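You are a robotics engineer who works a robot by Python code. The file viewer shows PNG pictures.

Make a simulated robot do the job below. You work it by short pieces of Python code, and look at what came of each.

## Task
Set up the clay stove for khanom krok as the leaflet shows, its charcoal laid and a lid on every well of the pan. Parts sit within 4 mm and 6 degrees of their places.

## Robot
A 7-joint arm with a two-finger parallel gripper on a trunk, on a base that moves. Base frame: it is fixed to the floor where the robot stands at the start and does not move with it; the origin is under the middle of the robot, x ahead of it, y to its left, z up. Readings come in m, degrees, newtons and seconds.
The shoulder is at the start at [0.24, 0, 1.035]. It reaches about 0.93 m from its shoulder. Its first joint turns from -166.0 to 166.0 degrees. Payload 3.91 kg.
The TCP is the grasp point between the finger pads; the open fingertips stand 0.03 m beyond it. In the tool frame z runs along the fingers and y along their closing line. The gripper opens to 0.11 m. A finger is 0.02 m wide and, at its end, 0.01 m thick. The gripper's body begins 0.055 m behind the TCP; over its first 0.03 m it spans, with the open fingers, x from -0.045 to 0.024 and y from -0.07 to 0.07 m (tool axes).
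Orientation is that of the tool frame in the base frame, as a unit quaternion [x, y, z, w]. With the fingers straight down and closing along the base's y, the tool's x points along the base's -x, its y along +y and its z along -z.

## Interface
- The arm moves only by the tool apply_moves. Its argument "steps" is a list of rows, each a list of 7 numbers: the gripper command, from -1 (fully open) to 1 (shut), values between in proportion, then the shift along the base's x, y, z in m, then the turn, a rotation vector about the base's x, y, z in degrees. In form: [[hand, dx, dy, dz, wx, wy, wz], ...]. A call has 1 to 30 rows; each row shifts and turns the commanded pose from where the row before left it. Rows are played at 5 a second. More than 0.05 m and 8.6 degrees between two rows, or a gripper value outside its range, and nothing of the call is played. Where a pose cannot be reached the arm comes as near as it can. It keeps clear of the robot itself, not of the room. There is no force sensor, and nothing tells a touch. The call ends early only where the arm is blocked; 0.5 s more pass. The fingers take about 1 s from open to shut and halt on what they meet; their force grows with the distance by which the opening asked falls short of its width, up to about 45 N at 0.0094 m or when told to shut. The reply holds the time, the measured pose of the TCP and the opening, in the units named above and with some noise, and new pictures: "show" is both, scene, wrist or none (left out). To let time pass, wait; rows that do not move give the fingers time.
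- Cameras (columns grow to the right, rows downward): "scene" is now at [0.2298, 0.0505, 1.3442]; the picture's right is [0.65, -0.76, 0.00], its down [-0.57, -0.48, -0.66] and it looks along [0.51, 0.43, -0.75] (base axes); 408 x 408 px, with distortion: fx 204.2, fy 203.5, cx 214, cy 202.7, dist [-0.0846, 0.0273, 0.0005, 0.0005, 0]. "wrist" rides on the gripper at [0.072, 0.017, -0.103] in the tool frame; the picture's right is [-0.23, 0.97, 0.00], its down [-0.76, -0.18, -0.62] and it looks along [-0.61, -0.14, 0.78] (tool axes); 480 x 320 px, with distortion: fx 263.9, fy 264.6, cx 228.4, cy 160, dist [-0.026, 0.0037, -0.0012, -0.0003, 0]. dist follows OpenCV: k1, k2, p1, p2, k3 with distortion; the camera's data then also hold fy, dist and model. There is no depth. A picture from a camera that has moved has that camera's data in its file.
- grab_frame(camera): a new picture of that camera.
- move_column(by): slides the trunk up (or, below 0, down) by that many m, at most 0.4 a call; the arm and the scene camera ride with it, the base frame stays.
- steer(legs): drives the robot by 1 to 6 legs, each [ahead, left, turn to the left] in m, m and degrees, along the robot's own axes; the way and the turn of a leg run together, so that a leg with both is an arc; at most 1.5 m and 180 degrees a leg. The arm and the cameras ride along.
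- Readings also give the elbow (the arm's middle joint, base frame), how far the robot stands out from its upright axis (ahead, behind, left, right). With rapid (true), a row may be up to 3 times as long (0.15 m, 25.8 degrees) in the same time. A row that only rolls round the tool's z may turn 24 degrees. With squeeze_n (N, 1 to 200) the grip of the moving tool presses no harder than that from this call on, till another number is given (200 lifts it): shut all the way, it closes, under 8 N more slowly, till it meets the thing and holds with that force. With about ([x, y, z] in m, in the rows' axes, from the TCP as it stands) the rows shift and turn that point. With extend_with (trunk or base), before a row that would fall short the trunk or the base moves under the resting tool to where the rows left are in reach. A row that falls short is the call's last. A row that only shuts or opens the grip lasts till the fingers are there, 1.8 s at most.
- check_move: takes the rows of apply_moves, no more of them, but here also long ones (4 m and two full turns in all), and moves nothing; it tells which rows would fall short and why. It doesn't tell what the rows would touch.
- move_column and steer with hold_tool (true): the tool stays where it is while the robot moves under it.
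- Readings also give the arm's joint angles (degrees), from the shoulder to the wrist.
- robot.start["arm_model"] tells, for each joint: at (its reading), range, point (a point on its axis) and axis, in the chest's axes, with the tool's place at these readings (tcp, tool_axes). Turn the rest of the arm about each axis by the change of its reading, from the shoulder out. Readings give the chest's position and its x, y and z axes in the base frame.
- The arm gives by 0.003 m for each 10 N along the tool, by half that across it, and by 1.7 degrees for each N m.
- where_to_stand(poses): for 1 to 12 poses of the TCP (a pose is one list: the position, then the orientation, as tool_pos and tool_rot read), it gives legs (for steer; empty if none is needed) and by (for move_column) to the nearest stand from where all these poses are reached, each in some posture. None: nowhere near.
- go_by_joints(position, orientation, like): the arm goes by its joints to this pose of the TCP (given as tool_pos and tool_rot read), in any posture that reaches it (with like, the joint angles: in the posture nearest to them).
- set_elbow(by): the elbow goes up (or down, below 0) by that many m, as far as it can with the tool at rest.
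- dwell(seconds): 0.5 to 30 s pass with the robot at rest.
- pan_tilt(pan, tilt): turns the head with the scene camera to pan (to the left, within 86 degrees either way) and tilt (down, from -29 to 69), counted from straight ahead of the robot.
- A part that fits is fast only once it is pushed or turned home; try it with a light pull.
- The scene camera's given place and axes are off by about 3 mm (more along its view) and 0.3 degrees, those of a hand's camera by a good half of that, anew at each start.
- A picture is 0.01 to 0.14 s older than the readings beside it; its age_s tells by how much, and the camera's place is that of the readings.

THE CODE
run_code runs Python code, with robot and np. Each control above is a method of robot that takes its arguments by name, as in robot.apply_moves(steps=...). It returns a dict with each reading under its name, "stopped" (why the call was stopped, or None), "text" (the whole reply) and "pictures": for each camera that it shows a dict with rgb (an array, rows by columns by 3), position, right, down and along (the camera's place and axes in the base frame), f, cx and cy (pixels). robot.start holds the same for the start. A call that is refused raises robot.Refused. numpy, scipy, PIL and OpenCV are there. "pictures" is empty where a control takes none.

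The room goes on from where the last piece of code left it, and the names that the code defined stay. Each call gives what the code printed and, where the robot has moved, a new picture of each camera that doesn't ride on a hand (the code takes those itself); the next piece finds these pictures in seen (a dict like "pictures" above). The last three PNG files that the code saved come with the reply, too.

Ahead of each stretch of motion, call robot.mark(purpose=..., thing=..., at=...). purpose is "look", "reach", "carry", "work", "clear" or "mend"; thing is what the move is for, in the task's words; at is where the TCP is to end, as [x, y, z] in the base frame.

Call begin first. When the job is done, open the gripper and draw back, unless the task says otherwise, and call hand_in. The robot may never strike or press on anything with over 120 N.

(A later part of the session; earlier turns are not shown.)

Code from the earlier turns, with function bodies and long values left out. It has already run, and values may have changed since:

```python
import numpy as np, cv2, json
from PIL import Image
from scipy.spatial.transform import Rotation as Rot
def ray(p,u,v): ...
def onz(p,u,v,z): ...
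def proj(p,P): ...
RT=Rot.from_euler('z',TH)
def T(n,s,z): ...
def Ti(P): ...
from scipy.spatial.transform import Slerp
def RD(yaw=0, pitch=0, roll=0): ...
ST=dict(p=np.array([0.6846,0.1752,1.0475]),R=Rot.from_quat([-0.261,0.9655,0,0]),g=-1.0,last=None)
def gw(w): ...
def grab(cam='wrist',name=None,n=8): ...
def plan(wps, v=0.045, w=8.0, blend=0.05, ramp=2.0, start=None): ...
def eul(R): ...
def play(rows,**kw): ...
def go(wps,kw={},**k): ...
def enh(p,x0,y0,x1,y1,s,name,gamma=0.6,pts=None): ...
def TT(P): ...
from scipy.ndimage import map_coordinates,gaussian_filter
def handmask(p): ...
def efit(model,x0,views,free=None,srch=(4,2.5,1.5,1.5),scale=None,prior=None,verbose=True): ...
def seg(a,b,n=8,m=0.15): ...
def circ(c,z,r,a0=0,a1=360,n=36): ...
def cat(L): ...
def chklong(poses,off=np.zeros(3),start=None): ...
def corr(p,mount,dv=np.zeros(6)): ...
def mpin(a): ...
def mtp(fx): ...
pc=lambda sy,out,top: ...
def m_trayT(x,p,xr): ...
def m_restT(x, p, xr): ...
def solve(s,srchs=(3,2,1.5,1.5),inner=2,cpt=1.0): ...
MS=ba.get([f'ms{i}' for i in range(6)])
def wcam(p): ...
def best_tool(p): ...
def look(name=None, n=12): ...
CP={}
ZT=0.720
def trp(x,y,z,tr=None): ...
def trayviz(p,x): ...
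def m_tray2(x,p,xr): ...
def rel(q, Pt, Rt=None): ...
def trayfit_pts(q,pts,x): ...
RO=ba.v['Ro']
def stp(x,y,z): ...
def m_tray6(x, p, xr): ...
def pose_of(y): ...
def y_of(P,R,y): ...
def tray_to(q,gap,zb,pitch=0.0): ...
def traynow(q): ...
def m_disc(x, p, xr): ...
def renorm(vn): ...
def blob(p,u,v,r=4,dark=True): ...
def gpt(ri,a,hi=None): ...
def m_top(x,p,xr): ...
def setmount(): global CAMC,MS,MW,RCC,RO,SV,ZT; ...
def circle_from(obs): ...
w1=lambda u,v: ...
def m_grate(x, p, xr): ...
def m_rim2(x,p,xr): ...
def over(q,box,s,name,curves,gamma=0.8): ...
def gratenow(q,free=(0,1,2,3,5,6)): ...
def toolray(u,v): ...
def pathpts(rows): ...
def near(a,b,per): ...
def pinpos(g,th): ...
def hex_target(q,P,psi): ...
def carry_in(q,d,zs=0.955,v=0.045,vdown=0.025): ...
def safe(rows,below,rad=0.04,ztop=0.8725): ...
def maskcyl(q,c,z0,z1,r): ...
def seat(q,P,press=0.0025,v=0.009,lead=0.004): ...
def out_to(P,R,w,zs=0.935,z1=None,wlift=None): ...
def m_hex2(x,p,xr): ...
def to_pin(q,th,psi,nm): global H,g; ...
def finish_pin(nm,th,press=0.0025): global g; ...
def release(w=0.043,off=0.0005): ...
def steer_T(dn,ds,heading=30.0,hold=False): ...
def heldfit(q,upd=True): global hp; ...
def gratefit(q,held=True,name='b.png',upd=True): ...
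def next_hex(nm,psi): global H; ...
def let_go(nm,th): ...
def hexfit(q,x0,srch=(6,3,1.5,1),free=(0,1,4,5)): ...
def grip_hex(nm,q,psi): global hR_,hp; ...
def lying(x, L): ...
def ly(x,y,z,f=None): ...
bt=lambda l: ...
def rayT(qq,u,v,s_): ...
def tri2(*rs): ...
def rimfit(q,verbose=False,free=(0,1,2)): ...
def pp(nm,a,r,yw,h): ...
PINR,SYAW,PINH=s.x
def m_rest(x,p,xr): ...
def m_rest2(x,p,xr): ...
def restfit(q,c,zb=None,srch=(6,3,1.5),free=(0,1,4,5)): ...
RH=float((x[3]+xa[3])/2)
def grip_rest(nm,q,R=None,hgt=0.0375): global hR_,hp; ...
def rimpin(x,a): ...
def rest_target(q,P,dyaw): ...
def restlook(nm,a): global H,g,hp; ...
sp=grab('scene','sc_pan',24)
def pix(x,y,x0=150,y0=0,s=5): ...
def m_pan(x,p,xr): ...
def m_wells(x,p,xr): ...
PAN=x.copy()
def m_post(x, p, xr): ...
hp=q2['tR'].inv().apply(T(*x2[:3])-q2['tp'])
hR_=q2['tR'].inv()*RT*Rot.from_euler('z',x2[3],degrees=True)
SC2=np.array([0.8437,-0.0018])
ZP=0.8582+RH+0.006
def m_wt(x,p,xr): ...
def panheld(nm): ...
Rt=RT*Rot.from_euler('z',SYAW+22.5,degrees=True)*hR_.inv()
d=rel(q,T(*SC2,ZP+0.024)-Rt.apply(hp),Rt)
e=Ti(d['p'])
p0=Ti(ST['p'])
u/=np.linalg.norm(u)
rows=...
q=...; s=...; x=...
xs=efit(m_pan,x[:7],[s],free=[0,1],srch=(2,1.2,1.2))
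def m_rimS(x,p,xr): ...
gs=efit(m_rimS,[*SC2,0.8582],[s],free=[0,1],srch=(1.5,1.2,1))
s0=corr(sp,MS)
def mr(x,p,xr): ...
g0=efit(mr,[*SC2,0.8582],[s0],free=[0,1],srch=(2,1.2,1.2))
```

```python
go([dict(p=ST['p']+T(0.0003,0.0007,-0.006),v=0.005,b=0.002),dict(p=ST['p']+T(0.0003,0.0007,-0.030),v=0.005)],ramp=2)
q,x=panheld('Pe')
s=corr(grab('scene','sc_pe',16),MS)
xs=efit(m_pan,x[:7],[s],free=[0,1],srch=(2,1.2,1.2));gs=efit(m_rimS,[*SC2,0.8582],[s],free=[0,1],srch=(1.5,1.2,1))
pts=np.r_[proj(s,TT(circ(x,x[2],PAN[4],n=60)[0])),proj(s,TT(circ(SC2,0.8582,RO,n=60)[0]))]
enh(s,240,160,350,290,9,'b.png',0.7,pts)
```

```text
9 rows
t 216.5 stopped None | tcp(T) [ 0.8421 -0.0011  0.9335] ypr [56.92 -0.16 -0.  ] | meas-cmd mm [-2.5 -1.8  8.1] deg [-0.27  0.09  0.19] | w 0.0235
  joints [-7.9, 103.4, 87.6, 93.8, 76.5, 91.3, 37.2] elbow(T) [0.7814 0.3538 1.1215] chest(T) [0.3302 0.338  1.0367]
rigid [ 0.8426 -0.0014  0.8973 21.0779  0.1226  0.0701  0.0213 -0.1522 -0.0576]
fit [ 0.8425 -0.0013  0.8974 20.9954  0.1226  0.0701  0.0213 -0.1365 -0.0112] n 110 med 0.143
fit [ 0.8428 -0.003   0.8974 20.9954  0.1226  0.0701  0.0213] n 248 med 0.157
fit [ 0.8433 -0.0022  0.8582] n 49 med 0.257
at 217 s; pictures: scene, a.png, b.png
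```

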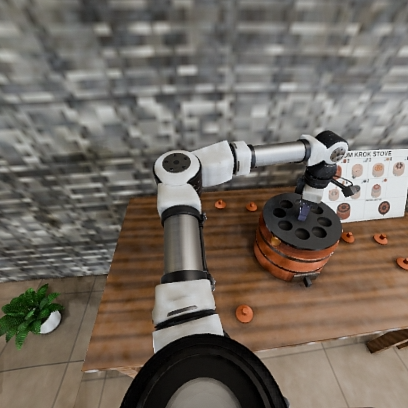

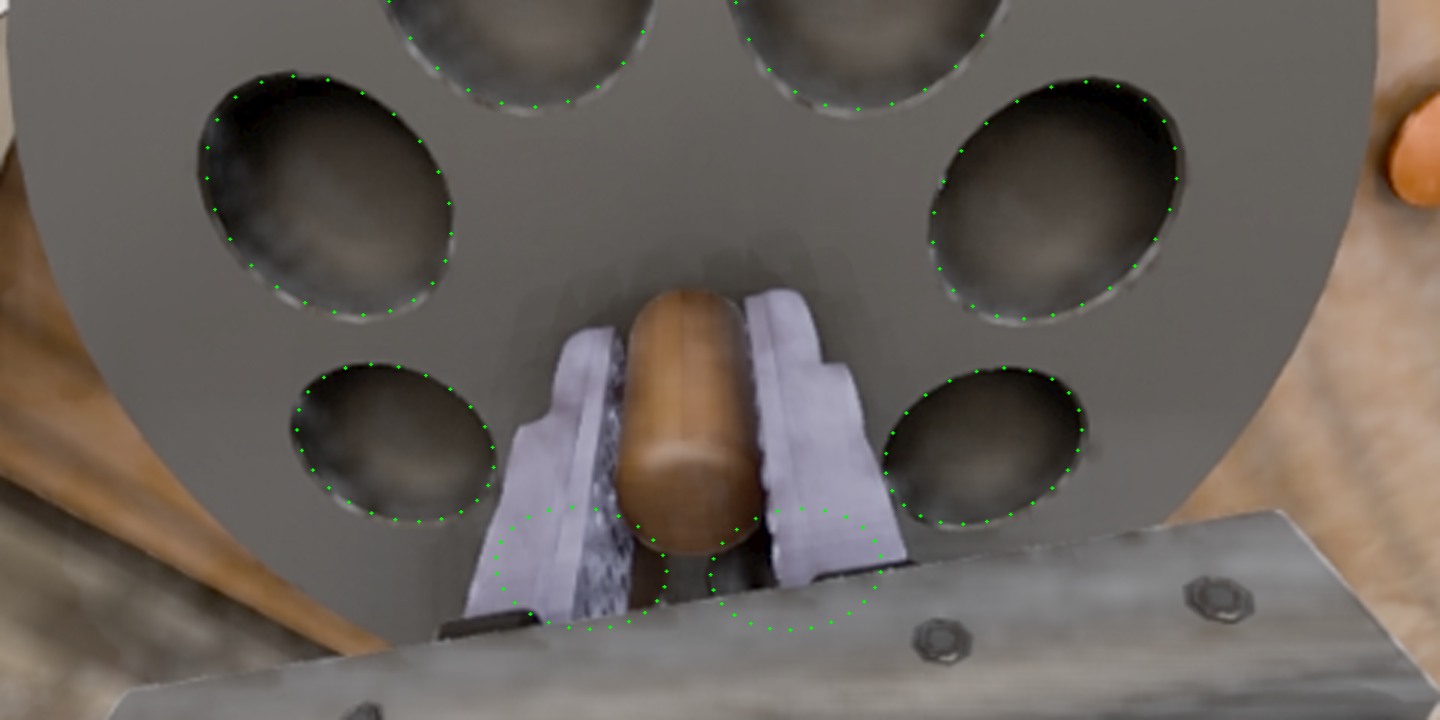

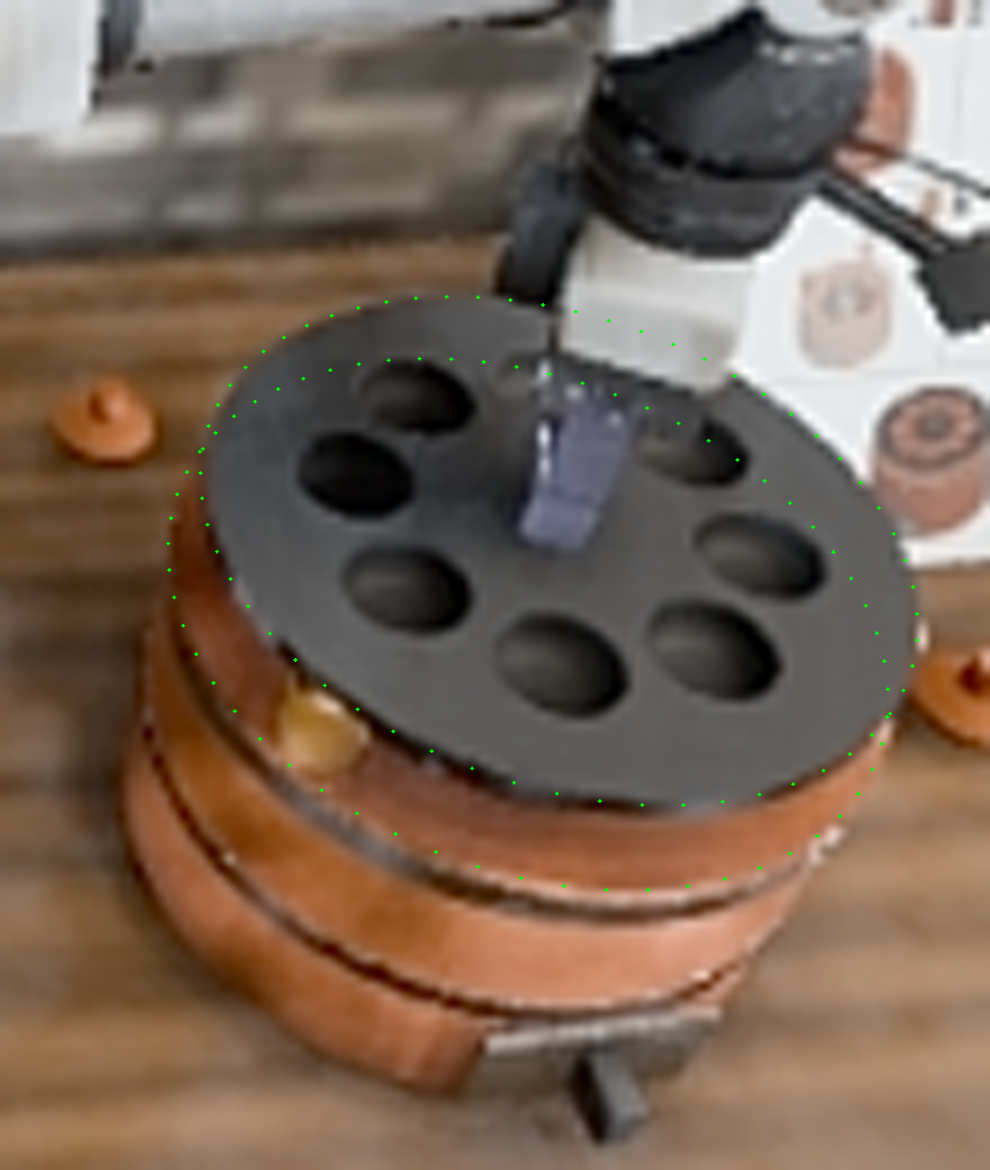

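```python
robot.mark(purpose='clear',thing='pan',at=[float(v) for v in ST['p']+np.array([0,0,0.07])])
release(0.05,off=0.005)
q=look('Pf',16);PANS=efit(m_wells,np.r_[x[:7]],[q],free=[0,1,2,3],srch=(3,1.5,1.2))
LID={'A':(1.2,0.45),'B':(1.136,0.217),'C':(1.10,0.086),'D':(1.097,-0.075),'E':(0.62,0.195),'F':(0.85,-0.27),'G':(0.84,-0.396),'H':(0.725,-0.39)}
best=[]
for nm,c in LID.items():
    P=T(*c,0.735)
    for k,v in CP.items():
        fr=np.dot(P-v['position'],v['along'])
        if fr<0.03: continue
        uv=proj(v,[P])[0]
        if 15<uv[0]<465 and 15<uv[1]<230 and not handmask(v)[int(uv[1]),int(uv[0])]:
            dv=v['position']-P;best.append((round(fr,3),nm,k,uv.round(),round(float(np.degrees(np.arcsin(dv[2]/np.linalg.norm(dv)))))))
best.sort(key=lambda t:t[0])
for b in best[:40]: print(b)
ims=[]
for fr,nm,k,uv,el in best[:12]:
    v=CP[k];u0=int(np.clip(uv[0]-50,0,380));v0=int(np.clip(uv[1]-50,0,220));ims.append(enh(v,u0,v0,u0+100,v0+100,4,None,0.7))
Image.fromarray(np.vstack([np.hstack(ims[i:i+4]) for i in (0,4,8)])).save('a.png')
```

```text
t 217.4 stopped None | tcp(T) [ 0.842  -0.0015  0.9298] ypr [56.92 -0.08 -0.08] | meas-cmd mm [-2.6 -2.2  1.8] deg [-0.25 -0.02  0.19] | w 0.0505
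  joints [-7.9, 103.1, 88.0, 94.0, 76.8, 91.0, 37.1] elbow(T) [0.7825 0.3555 1.1206] chest(T) [0.3301 0.3379 1.0363]
fit [ 0.8424 -0.0013  0.8973 20.9875  0.1226  0.0701  0.0213] n 94 med 0.197
(np.float64(0.17), 'F', 'C2b', array([100., 121.]), 51)
(np.float64(0.192), 'G', 'C3b', array([ 85., 174.]), 41)
(np.float64(0.192), 'H', 'F5', array([91., 49.]), 40)
(np.float64(0.198), 'C', 'R1a', array([ 47., 117.]), 46)
(np.float64(0.207), 'F', 'C2a', array([121.,  90.]), 59)
(np.float64(0.208), 'H', 'F4', array([105.,  60.]), 43)
(np.float64(0.212), 'H', 'F2', array([392., 135.]), 12)
(np.float64(0.212), 'H', 'F3', array([392., 135.]), 12)
(np.float64(0.213), 'A', 'R2a', array([ 51., 127.]), 39)
(np.float64(0.232), 'E', 'R0a', array([233., 172.]), 49)
(np.float64(0.237), 'B', 'R1a', array([209., 178.]), 47)
(np.float64(0.247), 'E', 'R2d', array([426.,  25.]), 47)
(np.float64(0.248), 'E', 'R2e', array([424.,  24.]), 48)
(np.float64(0.25), 'G', 'C4a', array([ 96., 156.]), 45)
(np.float64(0.253), 'H', 'F1', array([363., 104.]), 19)
(np.float64(0.279), 'G', 'C5a', array([221., 174.]), 48)
(np.float64(0.281), 'E', 'top1', array([404.,  38.]), 56)
(np.float64(0.281), 'H', 'C4a', array([207., 193.]), 44)
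(np.float64(0.302), 'F', 'C3d', array([ 16., 175.]), 35)
(np.float64(0.303), 'F', 'C3e', array([ 18., 174.]), 36)
(np.float64(0.309), 'G', 'F2', array([295., 170.]), 10)
(np.float64(0.319), 'G', 'C3pre', array([147.,  92.]), 61)
(np.float64(0.327), 'F', 'C3c', array([ 34., 157.]), 39)
(np.float64(0.337), 'D', 'C2d', array([ 57., 202.]), 34)
(np.float64(0.337), 'D', 'C2e', array([ 56., 201.]), 34)
(np.float64(0.34), 'E', 'R0f', array([465., 157.]), 36)
(np.float64(0.34), 'E', 'R0h', array([465., 156.]), 36)
(np.float64(0.342), 'C', 'R1d', array([305., 163.]), 48)
(np.float64(0.349), 'G', 'F1', array([285., 143.]), 16)
(np.float64(0.35), 'C', 'R2c', array([ 17., 121.]), 38)
(np.float64(0.35), 'F', 'C3pre', array([242., 128.]), 58)
(np.float64(0.357), 'C', 'top3', array([19., 88.]), 47)
(np.float64(0.357), 'E', 'R0c', array([456., 146.]), 38)
(np.float64(0.358), 'D', 'C2c', array([ 69., 187.]), 37)
(np.float64(0.361), 'C', 'R1c', array([301., 149.]), 51)
(np.float64(0.365), 'C', 'C0c', array([130., 194.]), 41)
(np.float64(0.365), 'D', 'Pf', array([ 65., 144.]), 44)
(np.float64(0.368), 'D', 'Pe', array([ 66., 142.]), 44)
(np.float64(0.373), 'F', 'F2', array([360., 169.]), 7)
(np.float64(0.373), 'F', 'F3', array([360., 169.]), 7)
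at 217 s; pictures: scene, a.png
```

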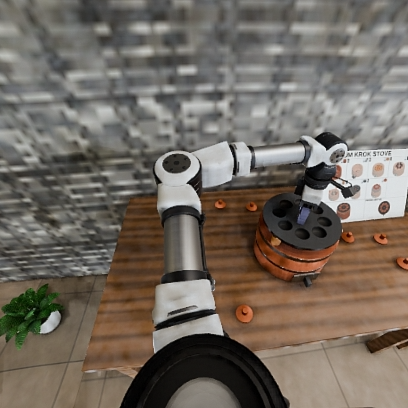

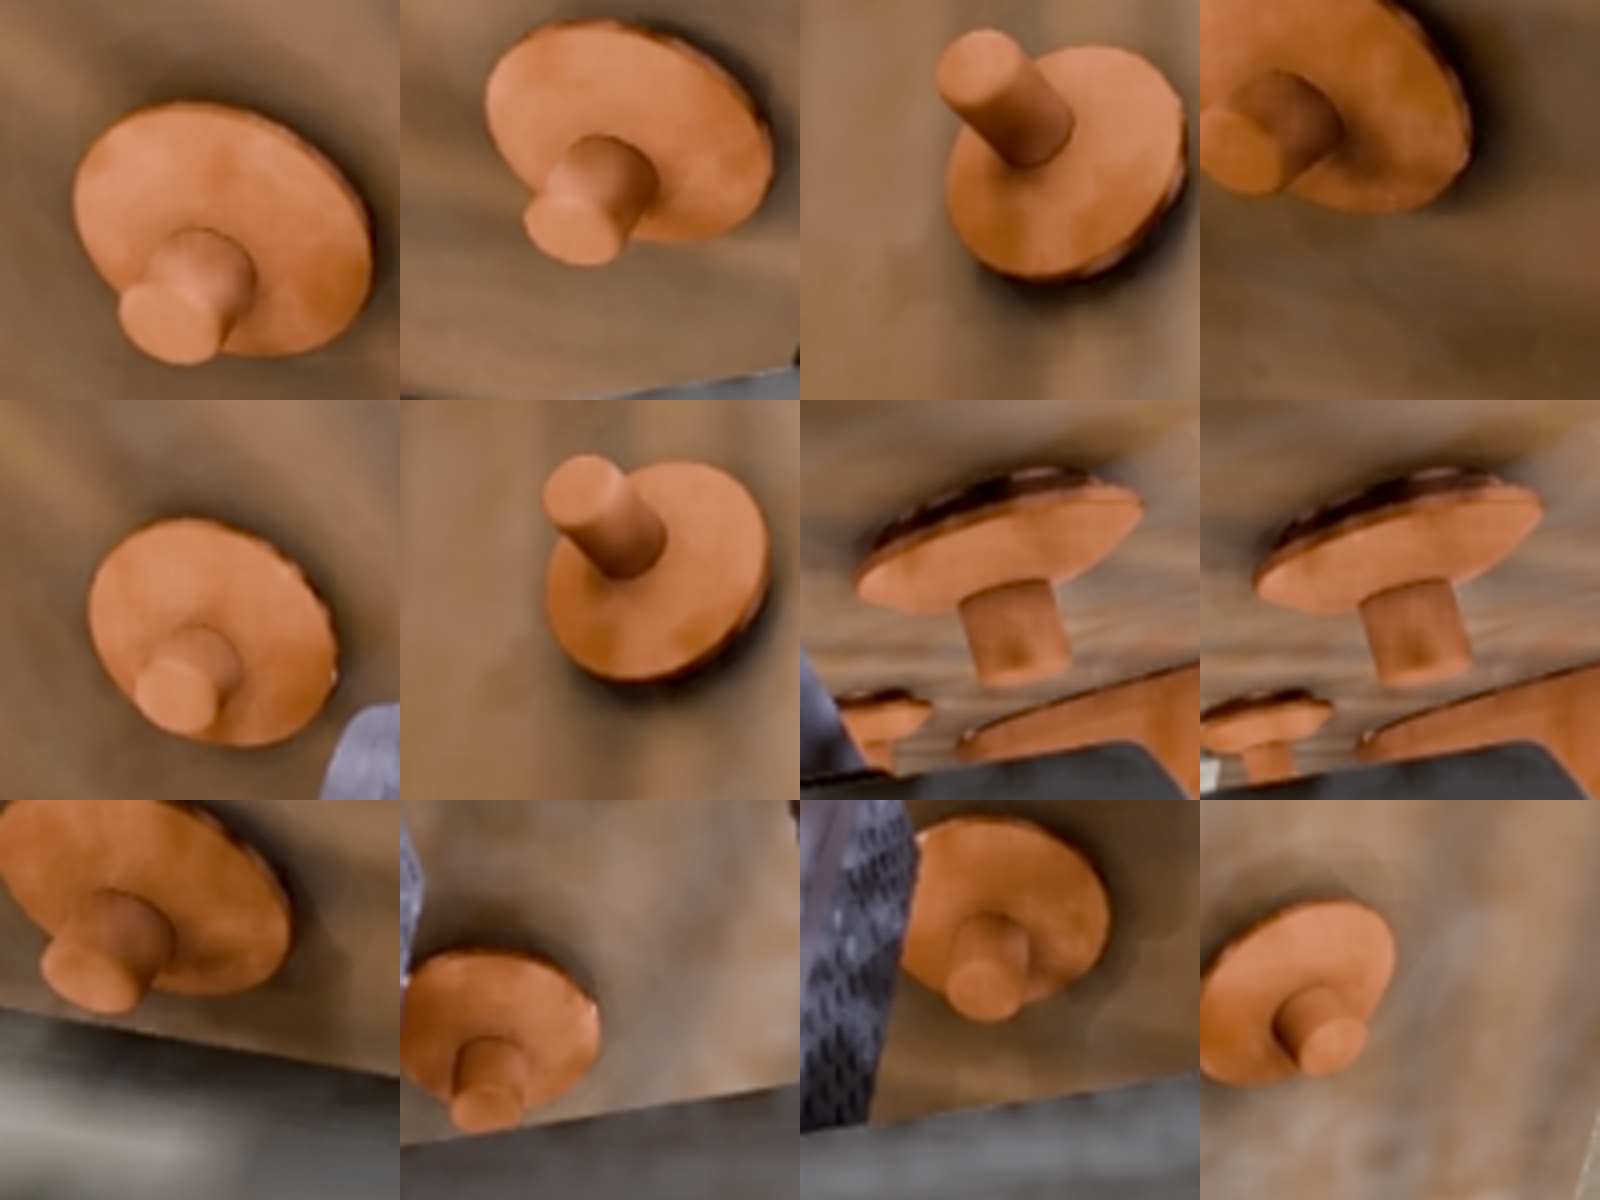

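```python
def m_lid(x,p,xr,knobtop=True):
    # cx,cy,z0,he,R,hkb,ht,rk
    cam=Ti(p['position']);az=np.degrees(np.arctan2(xr[1]-cam[1],xr[0]-cam[0]));D=np.hypot(xr[1]-cam[1],xr[0]-cam[0]);da=np.degrees(np.arccos(min(1,xr[7]/D)))
    el=np.degrees(np.arctan2(cam[2]-xr[2]-0.02,D))
    L=[circ(x,x[2]+x[6],x[7],az-85,az+85,12),circ(x,x[2]+x[5],x[7],az+105,az+255,10)]
    if el>25: L+=[circ(x,x[2]+x[3],x[4],az+35,az+115,12),circ(x,x[2]+x[3],x[4],az-115,az-35,12)]
    else: L+=[circ(x,x[2]+x[3],x[4],az+85,az+105,4),circ(x,x[2]+x[3],x[4],az-105,az-85,4)]
    L+=[circ(x,x[2]+x[3],x[4],az+125,az+235,12)]
    for s in(1,-1):
        a=np.radians(az+180+s*da);c=np.array([x[0]+x[7]*np.cos(a),x[1]+x[7]*np.sin(a)])
        L.append(seg([*c,x[2]+x[5]],[*c,x[2]+x[6]],5))
    return cat(L)
def orange(v,c,z=0.73,rad=45):
    uv=proj(v,[T(*c,z)])[0];a=v['rgb'].astype(float);m=((a[...,0]>1.55*a[...,1])&(a[...,0]>70)).astype(np.uint8)
    n,lab,st,cen=cv2.connectedComponentsWithStats(m);k=[i for i in range(1,n) if st[i,4]>12 and st[i,4]<9000]
    i=min(k,key=lambda i:np.linalg.norm(cen[i]-uv));return Ti(onz(v,*cen[i],z+0.003))[:2],np.linalg.norm(cen[i]-uv),st[i,4]
for k in('F4','F5','F2','F1'): print(k,orange(CP[k],LID['H']))
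c=orange(CP['F4'],LID['H'])[0]
x=[c[0],c[1],ZT,0.006,0.0245,0.014,0.032,0.008]
x=efit(m_lid,x,[CP['F4']],free=[0,1],srch=(6,3))
x=efit(m_lid,x,[CP['F4']],free=[0,1,4,5,6,7],srch=(4,2,1.5))
x=efit(m_lid,x,[CP[k] for k in('F4','F5','F2','F1')],free=[0,1,3,4,5,6,7],srch=(4,2,1.5,1.2))
LX=x.copy()
ims=[]
for k in('F4','F5','F2','F1'):
    v=CP[k];uv=proj(v,m_lid(x,v,x)[0]);c_=uv.mean(0);u0=int(np.clip(c_[0]-45,0,390));v0=int(np.clip(c_[1]-45,0,230));ims.append(enh(v,u0,v0,u0+90,v0+90,8,None,0.7,uv))
Image.fromarray(np.vstack([np.hstack(ims[:2]),np.hstack(ims[2:])])).save('a.png')
```

```text
F4 (array([ 0.739 , -0.3724]), np.float64(27.5426771078621), np.int32(6541))
F5 (array([ 0.7367, -0.3747]), np.float64(25.297539297949996), np.int32(7809))
F2 (array([ 0.7593, -0.371 ]), np.float64(27.03057399156191), np.int32(50))
F1 (array([ 0.7204, -0.3983]), np.float64(0.8483528191538904), np.int32(1857))
fit [ 0.7387 -0.3769  0.7198  0.006   0.0245  0.014   0.032   0.008 ] n 26 med 0.534
fit [      0.7387      -0.3778       0.7198       0.006        0.0239
       0.0134 1756692.3249       0.0068] n 20 med 0.347
fit [      0.7387      -0.3778       0.7198       0.006        0.0239
       0.0134 1756692.3249       0.0068] n 62 med 0.281
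at 217 s; pictures: a.png
```

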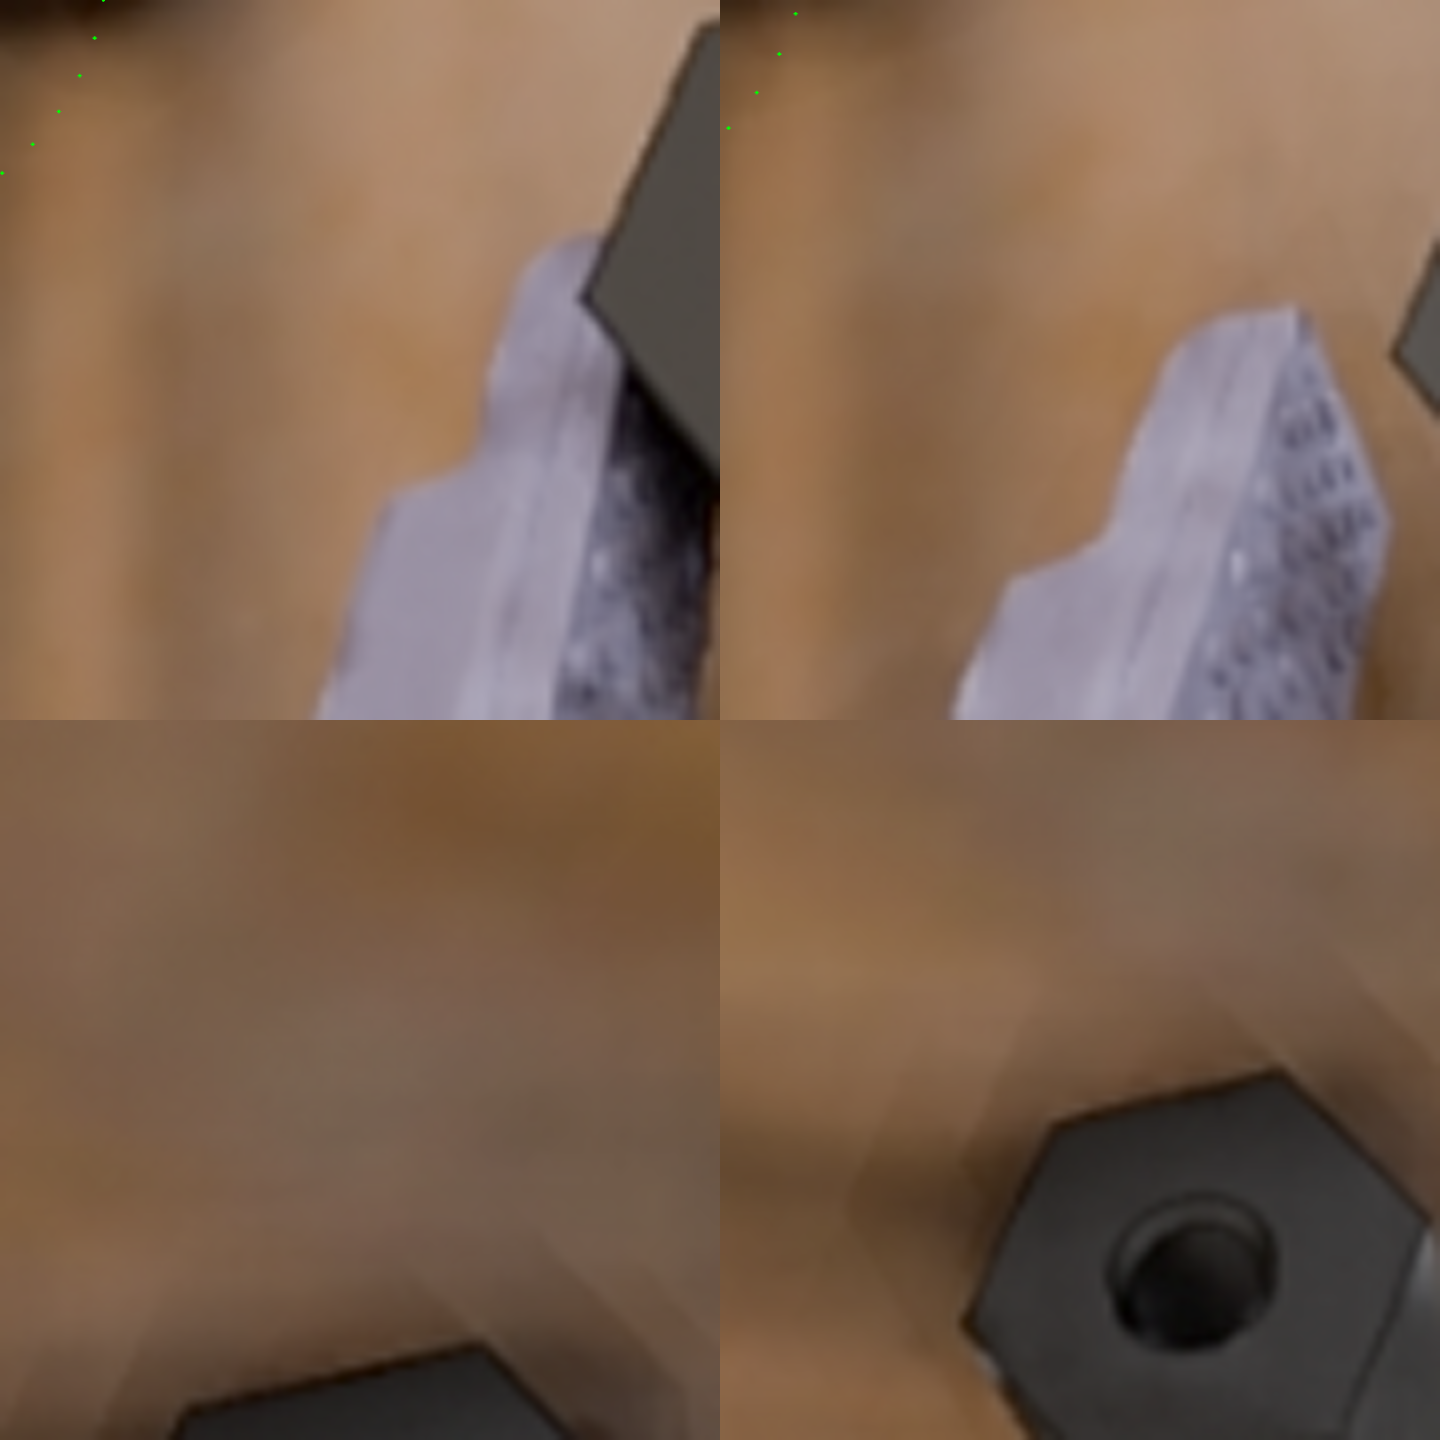

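```python
def tri2(L):
    A=0;b=0
    for p,u,v in L:
        o,d=ray(p,u,v);d=d/np.linalg.norm(d);M=np.eye(3)-np.outer(d,d);A=A+M;b=b+M@o
    return Ti(np.linalg.solve(A,b))
kt=tri2([(CP['F4'],101,33.8),(CP['F2'],399.2,151.6)]);dc=tri2([(CP['F4'],119,52),(CP['F2'],391,122)]);print(kt,dc)
x=[kt[0],kt[1],ZT,dc[2]-ZT,0.0245,0.015,kt[2]-ZT,0.008]
V=[CP[k] for k in('F4','F5','F2','F1')]
x=efit(m_lid,x,V,free=[0,1],srch=(3,2))
x=efit(m_lid,x,V,free=[0,1,3,4,5,6,7],srch=(3,2,1.5,1.2))
LX=x.copy()
def lidshow(V,x,name='a.png',n=90,s=8):
    ims=[]
    for v in V:
        uv=proj(v,m_lid(x,v,x)[0]);c_=uv.mean(0);Hh,Ww=v['rgb'].shape[:2];u0=int(np.clip(c_[0]-n/2,0,Ww-n));v0=int(np.clip(c_[1]-n/2,0,Hh-n));ims.append(enh(v,u0,v0,u0+n,v0+n,s,None,0.7,uv))
    Image.fromarray(np.vstack([np.hstack(ims[:2]),np.hstack(ims[2:])]) if len(ims)==4 else np.hstack(ims)).save(name)
lidshow(V,x)
```

```text
[ 0.7172 -0.3999  0.7514] [ 0.7168 -0.4003  0.7279]
fit [ 0.7175 -0.4016  0.7198  0.0081  0.0245  0.015   0.0316  0.008 ] n 222 med 0.662
fit [ 0.7174 -0.4007  0.7198  0.0091  0.0246  0.0166  0.0331  0.0079] n 233 med 0.347
at 217 s; pictures: a.png
```

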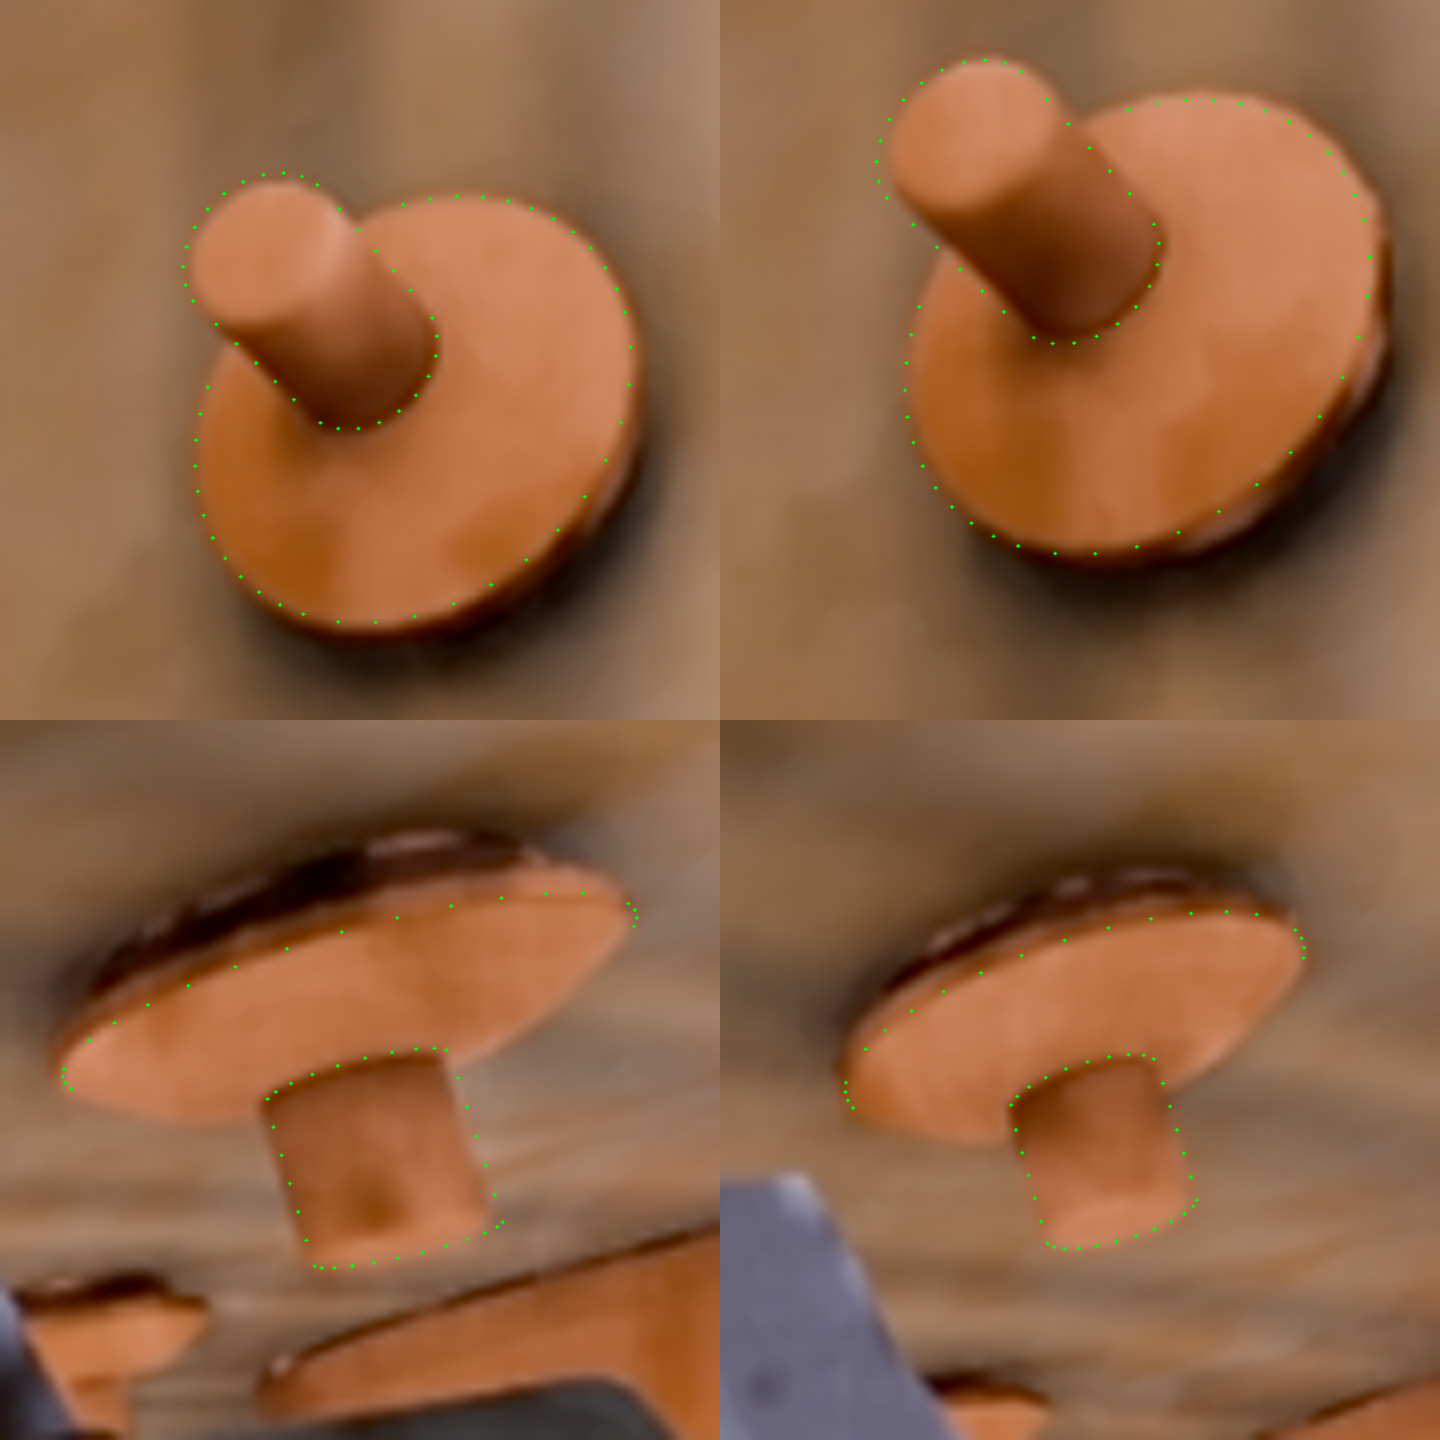

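```python
def m_plug(x,p,xr):
    cam=Ti(p['position']);az=np.degrees(np.arctan2(xr[1]-cam[1],xr[0]-cam[0]))
    return cat([circ(x,x[2],x[3],az+115,az+245,16)])
v=CP['F2'];pts=np.vstack([proj(v,TT(circ(LX,z,r,n=48)[0])) for z,r in [(ZT,0.0195),(ZT+0.006,0.0247)]])
enh(v,345,90,440,165,12,'b.png',0.5,pts)
def lidfind(v,c,z0=ZT,rng=0.03,step=0.002):
    # coarse search by colour: orange inside the disc, not orange round it
    a=gaussian_filter(v['rgb'].astype(float),(0.7,0.7,0));sc=np.clip((a[...,0]+1)/(a[...,1]+1),1.3,2.1);m=handmask(v);Hh,Ww=sc.shape
    pin=np.vstack([circ([0,0],z0+0.01,0.021,n=16)[0],circ([0,0],z0+0.013,0.012,n=8)[0],circ([0,0],z0+0.032,0.004,n=4)[0]]);pout=circ([0,0],z0+0.009,0.031,n=24)[0]
    bestv=None
    for dn in np.arange(-rng,rng+1e-9,step):
        for ds in np.arange(-rng,rng+1e-9,step):
            o=np.array([c[0]+dn,c[1]+ds,0]);r=[]
            for P in(pin,pout):
                uv=proj(v,TT(P+o)).round().astype(int);ok=(uv[:,0]>=0)&(uv[:,0]<Ww)&(uv[:,1]>=0)&(uv[:,1]<Hh);uv=uv[ok];uv=uv[~m[uv[:,1],uv[:,0]]]
                r.append(sc[uv[:,1],uv[:,0]].mean() if len(uv)>len(P)*0.5 else np.nan)
            s_=r[0]-r[1]
            if np.isfinite(s_) and(bestv is None or s_>bestv[0]): bestv=(s_,o[:2])
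    return bestv[1]
def lidfit(v,c,z0=ZT,rng=0.0,free=(0,1),verbose=False):
    if rng: c=lidfind(v,c,z0,rng)
    x=efit(m_lid,np.r_[c[0],c[1],z0,LX[3:]],[v],free=[0,1],srch=(4,2.5),verbose=False)
    x=efit(m_lid,x,[v],free=free,srch=(1.5,1.2),verbose=verbose);lidfit.med=np.median(abs(efit.fun));lidfit.n=len(efit.fun);return x
ims=[]
for nm,k in [('A','R2a'),('B','R1a'),('C','R1a'),('D','C2c'),('E','R2d'),('F','C2a'),('G','C3b'),('H','F4')]:
    v=CP[k];x=lidfit(v,LID[nm],rng=0.03);print(nm,x[:2],round(lidfit.med,2),lidfit.n);LID[nm]=x[:2].copy()
    uv=proj(v,m_lid(x,v,x)[0]);c_=uv.mean(0);u0=int(np.clip(c_[0]-45,0,390));v0=int(np.clip(c_[1]-45,0,230));ims.append(enh(v,u0,v0,u0+90,v0+90,4,None,0.7,uv))
Image.fromarray(np.vstack([np.hstack(ims[:4]),np.hstack(ims[4:])])).save('a.png')
s0=corr(sp,MS);enh(s0,120,170,408,340,5,'c.png',0.8,proj(s0,[T(*c,ZT+0.033) for c in LID.values()]))
```

```text
A [1.1804 0.4419] 0.21 62
B [1.1178 0.2117] 0.17 53
C [1.082  0.0834] 0.3 44
D [ 1.0933 -0.0769] 0.18 36
E [0.6431 0.2137] 0.22 64
F [ 0.8584 -0.2626] 0.27 66
G [ 0.8245 -0.3903] 0.43 32
H [ 0.7172 -0.4002] 0.23 68
at 217 s; pictures: b.png, a.png, c.png
```

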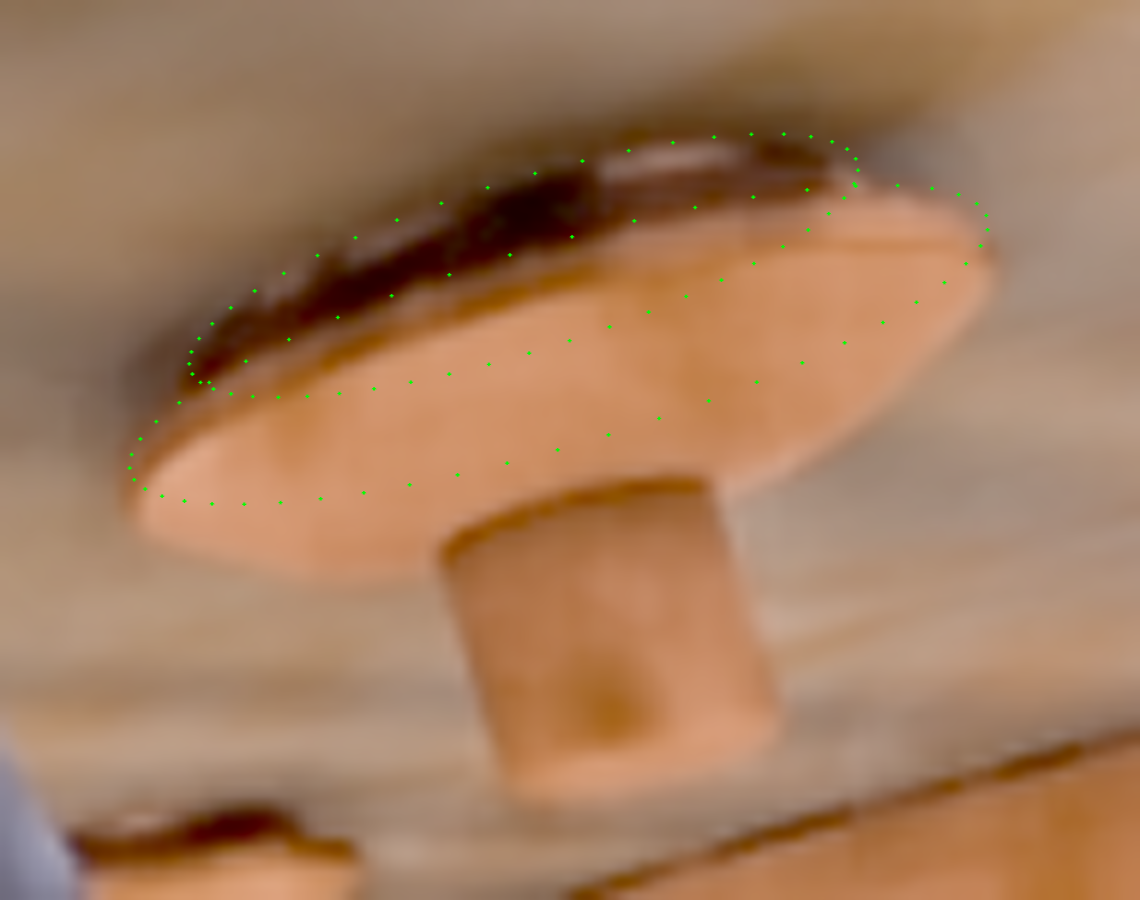

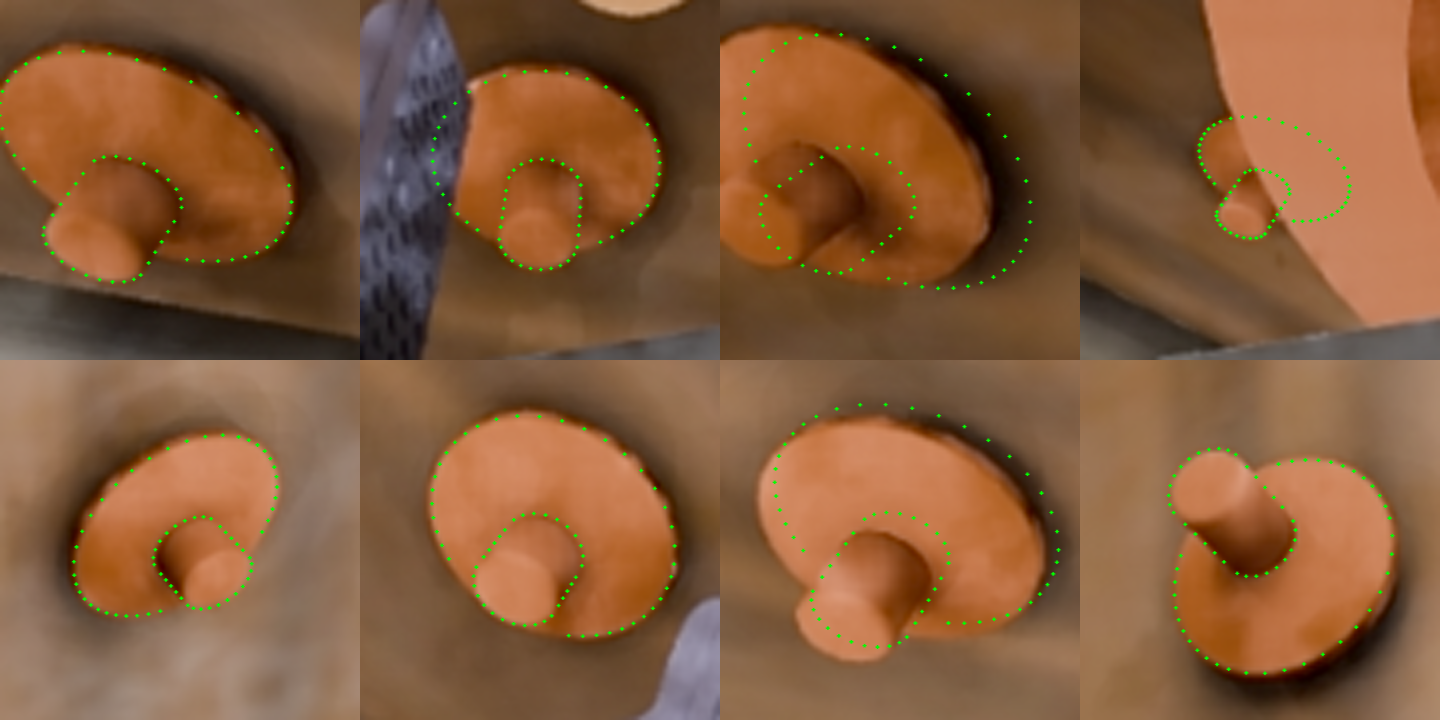

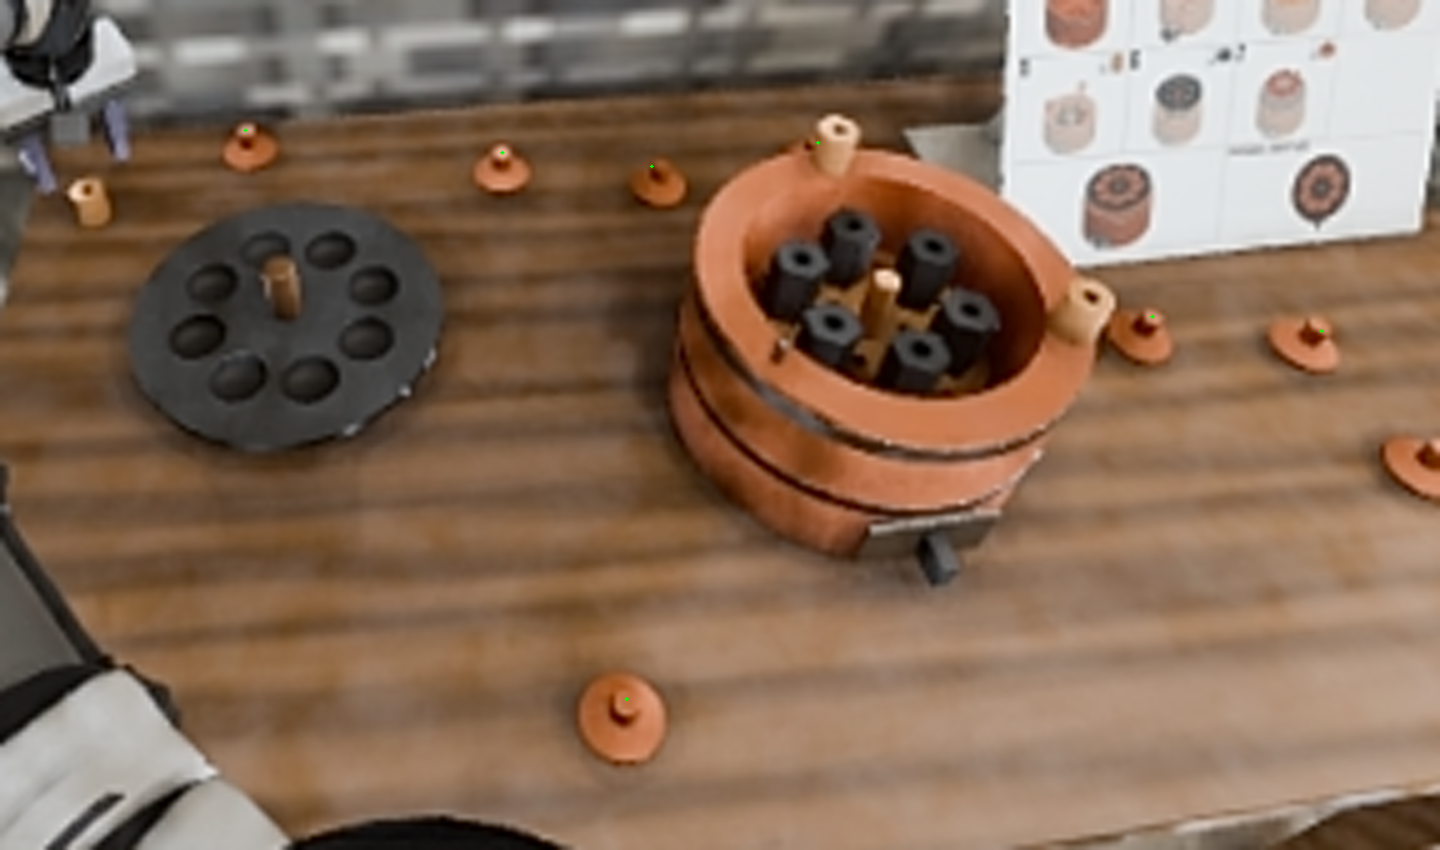

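```python
def lidfind(v,c,z0=ZT,rng=0.03,step=0.0015):
    a=gaussian_filter(v['rgb'].astype(float),(0.7,0.7,0));sc=np.clip(a[...,0]-a[...,1],30,75);m=handmask(v);Hh,Ww=sc.shape
    pin=np.vstack([circ([0,0],z0+0.01,0.022,n=24)[0],circ([0,0],z0+0.033,0.005,n=6)[0]]);pout=circ([0,0],z0+0.009,0.029,n=24)[0]
    bestv=None
    for dn in np.arange(-rng,rng+1e-9,step):
        for ds in np.arange(-rng,rng+1e-9,step):
            o=np.array([c[0]+dn,c[1]+ds,0]);r=[]
            for P in(pin,pout):
                uv=proj(v,TT(P+o)).round().astype(int);ok=(uv[:,0]>=0)&(uv[:,0]<Ww)&(uv[:,1]>=0)&(uv[:,1]<Hh);uv=uv[ok];uv=uv[~m[uv[:,1],uv[:,0]]]
                r.append(sc[uv[:,1],uv[:,0]].mean() if len(uv)>len(P)*0.4 else np.nan)
            s_=r[0]-r[1]
            if np.isfinite(s_) and(bestv is None or s_>bestv[0]): bestv=(s_,o[:2])
    return bestv[1]
for nm,k in [('C','R1a'),('G','C3b'),('A','R2a'),('F','C2a')]:
    x=lidfit(CP[k],LID[nm],rng=0.012);print(nm,x[:2],round(lidfit.med,2),lidfit.n);LID[nm]=x[:2].copy()
PLUG=0.006
def well(x,a):
    k=round((a-x[3])/45);t=np.radians(x[3]+45*k);return np.array([x[0]+x[5]*np.cos(t),x[1]+x[5]*np.sin(t),x[2]])
def lidpose(c,R):
    tz=R.apply([0,0,1]);tilt=np.sqrt(max(0,1-tz[2]**2))
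    tip=ZT+0.0187+0.006*tilt                      # fingertip centre height
    # the finger's axis meets the knob's axis half way up the overlap
    zc=ZT+0.026;return T(c[0],c[1],zc)-tz*(0.03-(zc-tip)/abs(tz[2]))
for nm,L in [('A',[(15,15),(15,20),(10,18)]),('B',[(10,0),(10,8)]),('C',[(10,0),(0,8)])]:
    for yaw,pit in L:
        R=RD(yaw,pit);P=lidpose(LID[nm],R);tz=R.apply([0,0,1]);print(nm,yaw,pit,Ti(P),end=' ')
        chklong([(ST['p']+[0,0,0.07],ST['R']),(T(*(Ti(P)[:2]-[0.05,0.02]),0.95),R),(P-tz*0.045,R),(P,R),(T(*well(PANS,111)[:2],0.96),R)])
q=CP['R2a'];print('table back edge',[Ti(onz(q,u/3,v/3,ZT))[:2] for u,v in[(30,391),(400,460),(740,512)]])
```

```text
C [1.083  0.0745] 0.15 51
G [ 0.8296 -0.3933] 0.21 64
A [1.1804 0.4419] 0.21 62
F [ 0.8584 -0.2626] 0.27 66
A 15 15 [1.1744 0.4403 0.769 ] every row is in reach
A 15 20 [1.1723 0.4398 0.7687] every row is in reach
A 10 18 [1.173  0.4406 0.7689] every row is in reach
B 10 0 [1.1178 0.2117 0.7685] every row is in reach
B 10 8 [1.1146 0.2112 0.769 ] every row is in reach
C 10 0 [1.083  0.0745 0.7685] every row is in reach
C 0 8 [1.0798 0.0745 0.769 ] every row is in reach
table back edge [array([1.2309, 0.4059]), array([1.2353, 0.5134]), array([1.234 , 0.6343])]
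at 217 s; pictures: scene
```

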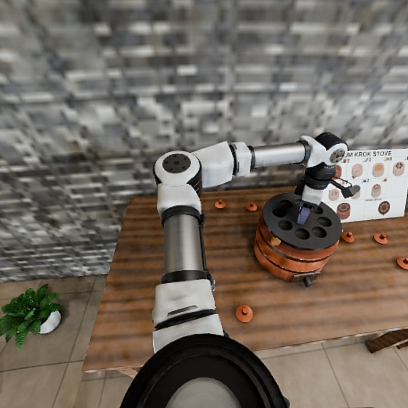

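```python
def to_lid(nm,yaw,pit,zs=0.985,vert=None,k=0.07,dry=False,w=0.04):
    R=RD(yaw,pit);P=lidpose(LID[nm],R);tz=R.apply([0,0,1]);Ph=P-tz*0.042
    p0=Ti(ST['p']);e=Ti(Ph);u=(e-p0)[:2];L=np.linalg.norm(u);u/=L
    r1=np.hypot(*(e[:2]-SC2));k=float(np.clip(r1-0.235,0.01,0.2));z1=zs-0.015-0.25*max(0,r1-k-0.235)
    R1=Slerp([0,1],Rot.concatenate([ST['R'],R]))(0.9)
    rows=plan([dict(p=T(p0[0],p0[1],zs),v=0.028,b=vert or 0.025),dict(p=T(*(e[:2]-u*k),z1),R=R1,g=gw(w),b=0.06),dict(p=Ph,R=R,v=0.04)])
    return rows,P
def lidhover(nm):
    global q,xl
    q=look(nm+'a',14);xl=lidfit(q,LID[nm],rng=0.006);print('  lid',xl[:2],'moved',xl[:2]-LID[nm],round(lidfit.med,2),lidfit.n)
    enh(q,0,0,480,240,3,'a.png',0.7,proj(q,m_lid(xl,q,xl)[0]))
rows,P=to_lid('A',10,18,zs=1.005,vert=0.02);print(np.round(pathpts(rows),3))
if safe(rows,0.03,ztop=0.897):
    robot.mark(purpose='reach',thing='lid',at=[float(v) for v in P])
    play(rows);lidhover('A')
```

```text
[[0.845 0.001 0.935 0.004]
 [0.845 0.001 0.954 0.004]
 [0.845 0.001 0.981 0.004]
 [0.854 0.014 1.003 0.019]
 [0.879 0.049 0.998 0.062]
 [0.904 0.084 0.992 0.105]
 [0.93  0.119 0.987 0.148]
 [0.955 0.154 0.982 0.191]
 [0.98  0.189 0.976 0.235]
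 [1.005 0.224 0.971 0.278]
 [1.03  0.258 0.963 0.32 ]
 [1.052 0.289 0.947 0.358]
 [1.071 0.315 0.926 0.391]
 [1.089 0.34  0.902 0.421]
 [1.107 0.365 0.879 0.452]
 [1.125 0.39  0.855 0.482]
 [1.143 0.414 0.832 0.513]
 [1.156 0.432 0.815 0.535]
 [1.16  0.438 0.809 0.542]]
  rows 19 gap over rim 0.06 every row is in reach
t 222.4 stopped None | tcp(T) [1.1597 0.4343 0.8101] ypr [10.54 17.68 -0.28] | meas-cmd mm [-0.5 -4.1  1.3] deg [-0.32  0.27  0.46] | w 0.0402
  joints [-33.8, 88.9, 93.7, 54.0, 97.9, 71.1, 147.9] elbow(T) [0.7475 0.5127 1.0269] chest(T) [0.3304 0.3379 1.0364]
  lid [1.1798 0.4414] moved [-0.0006 -0.0005] 0.29 66
at 222 s; pictures: scene, a.png
```

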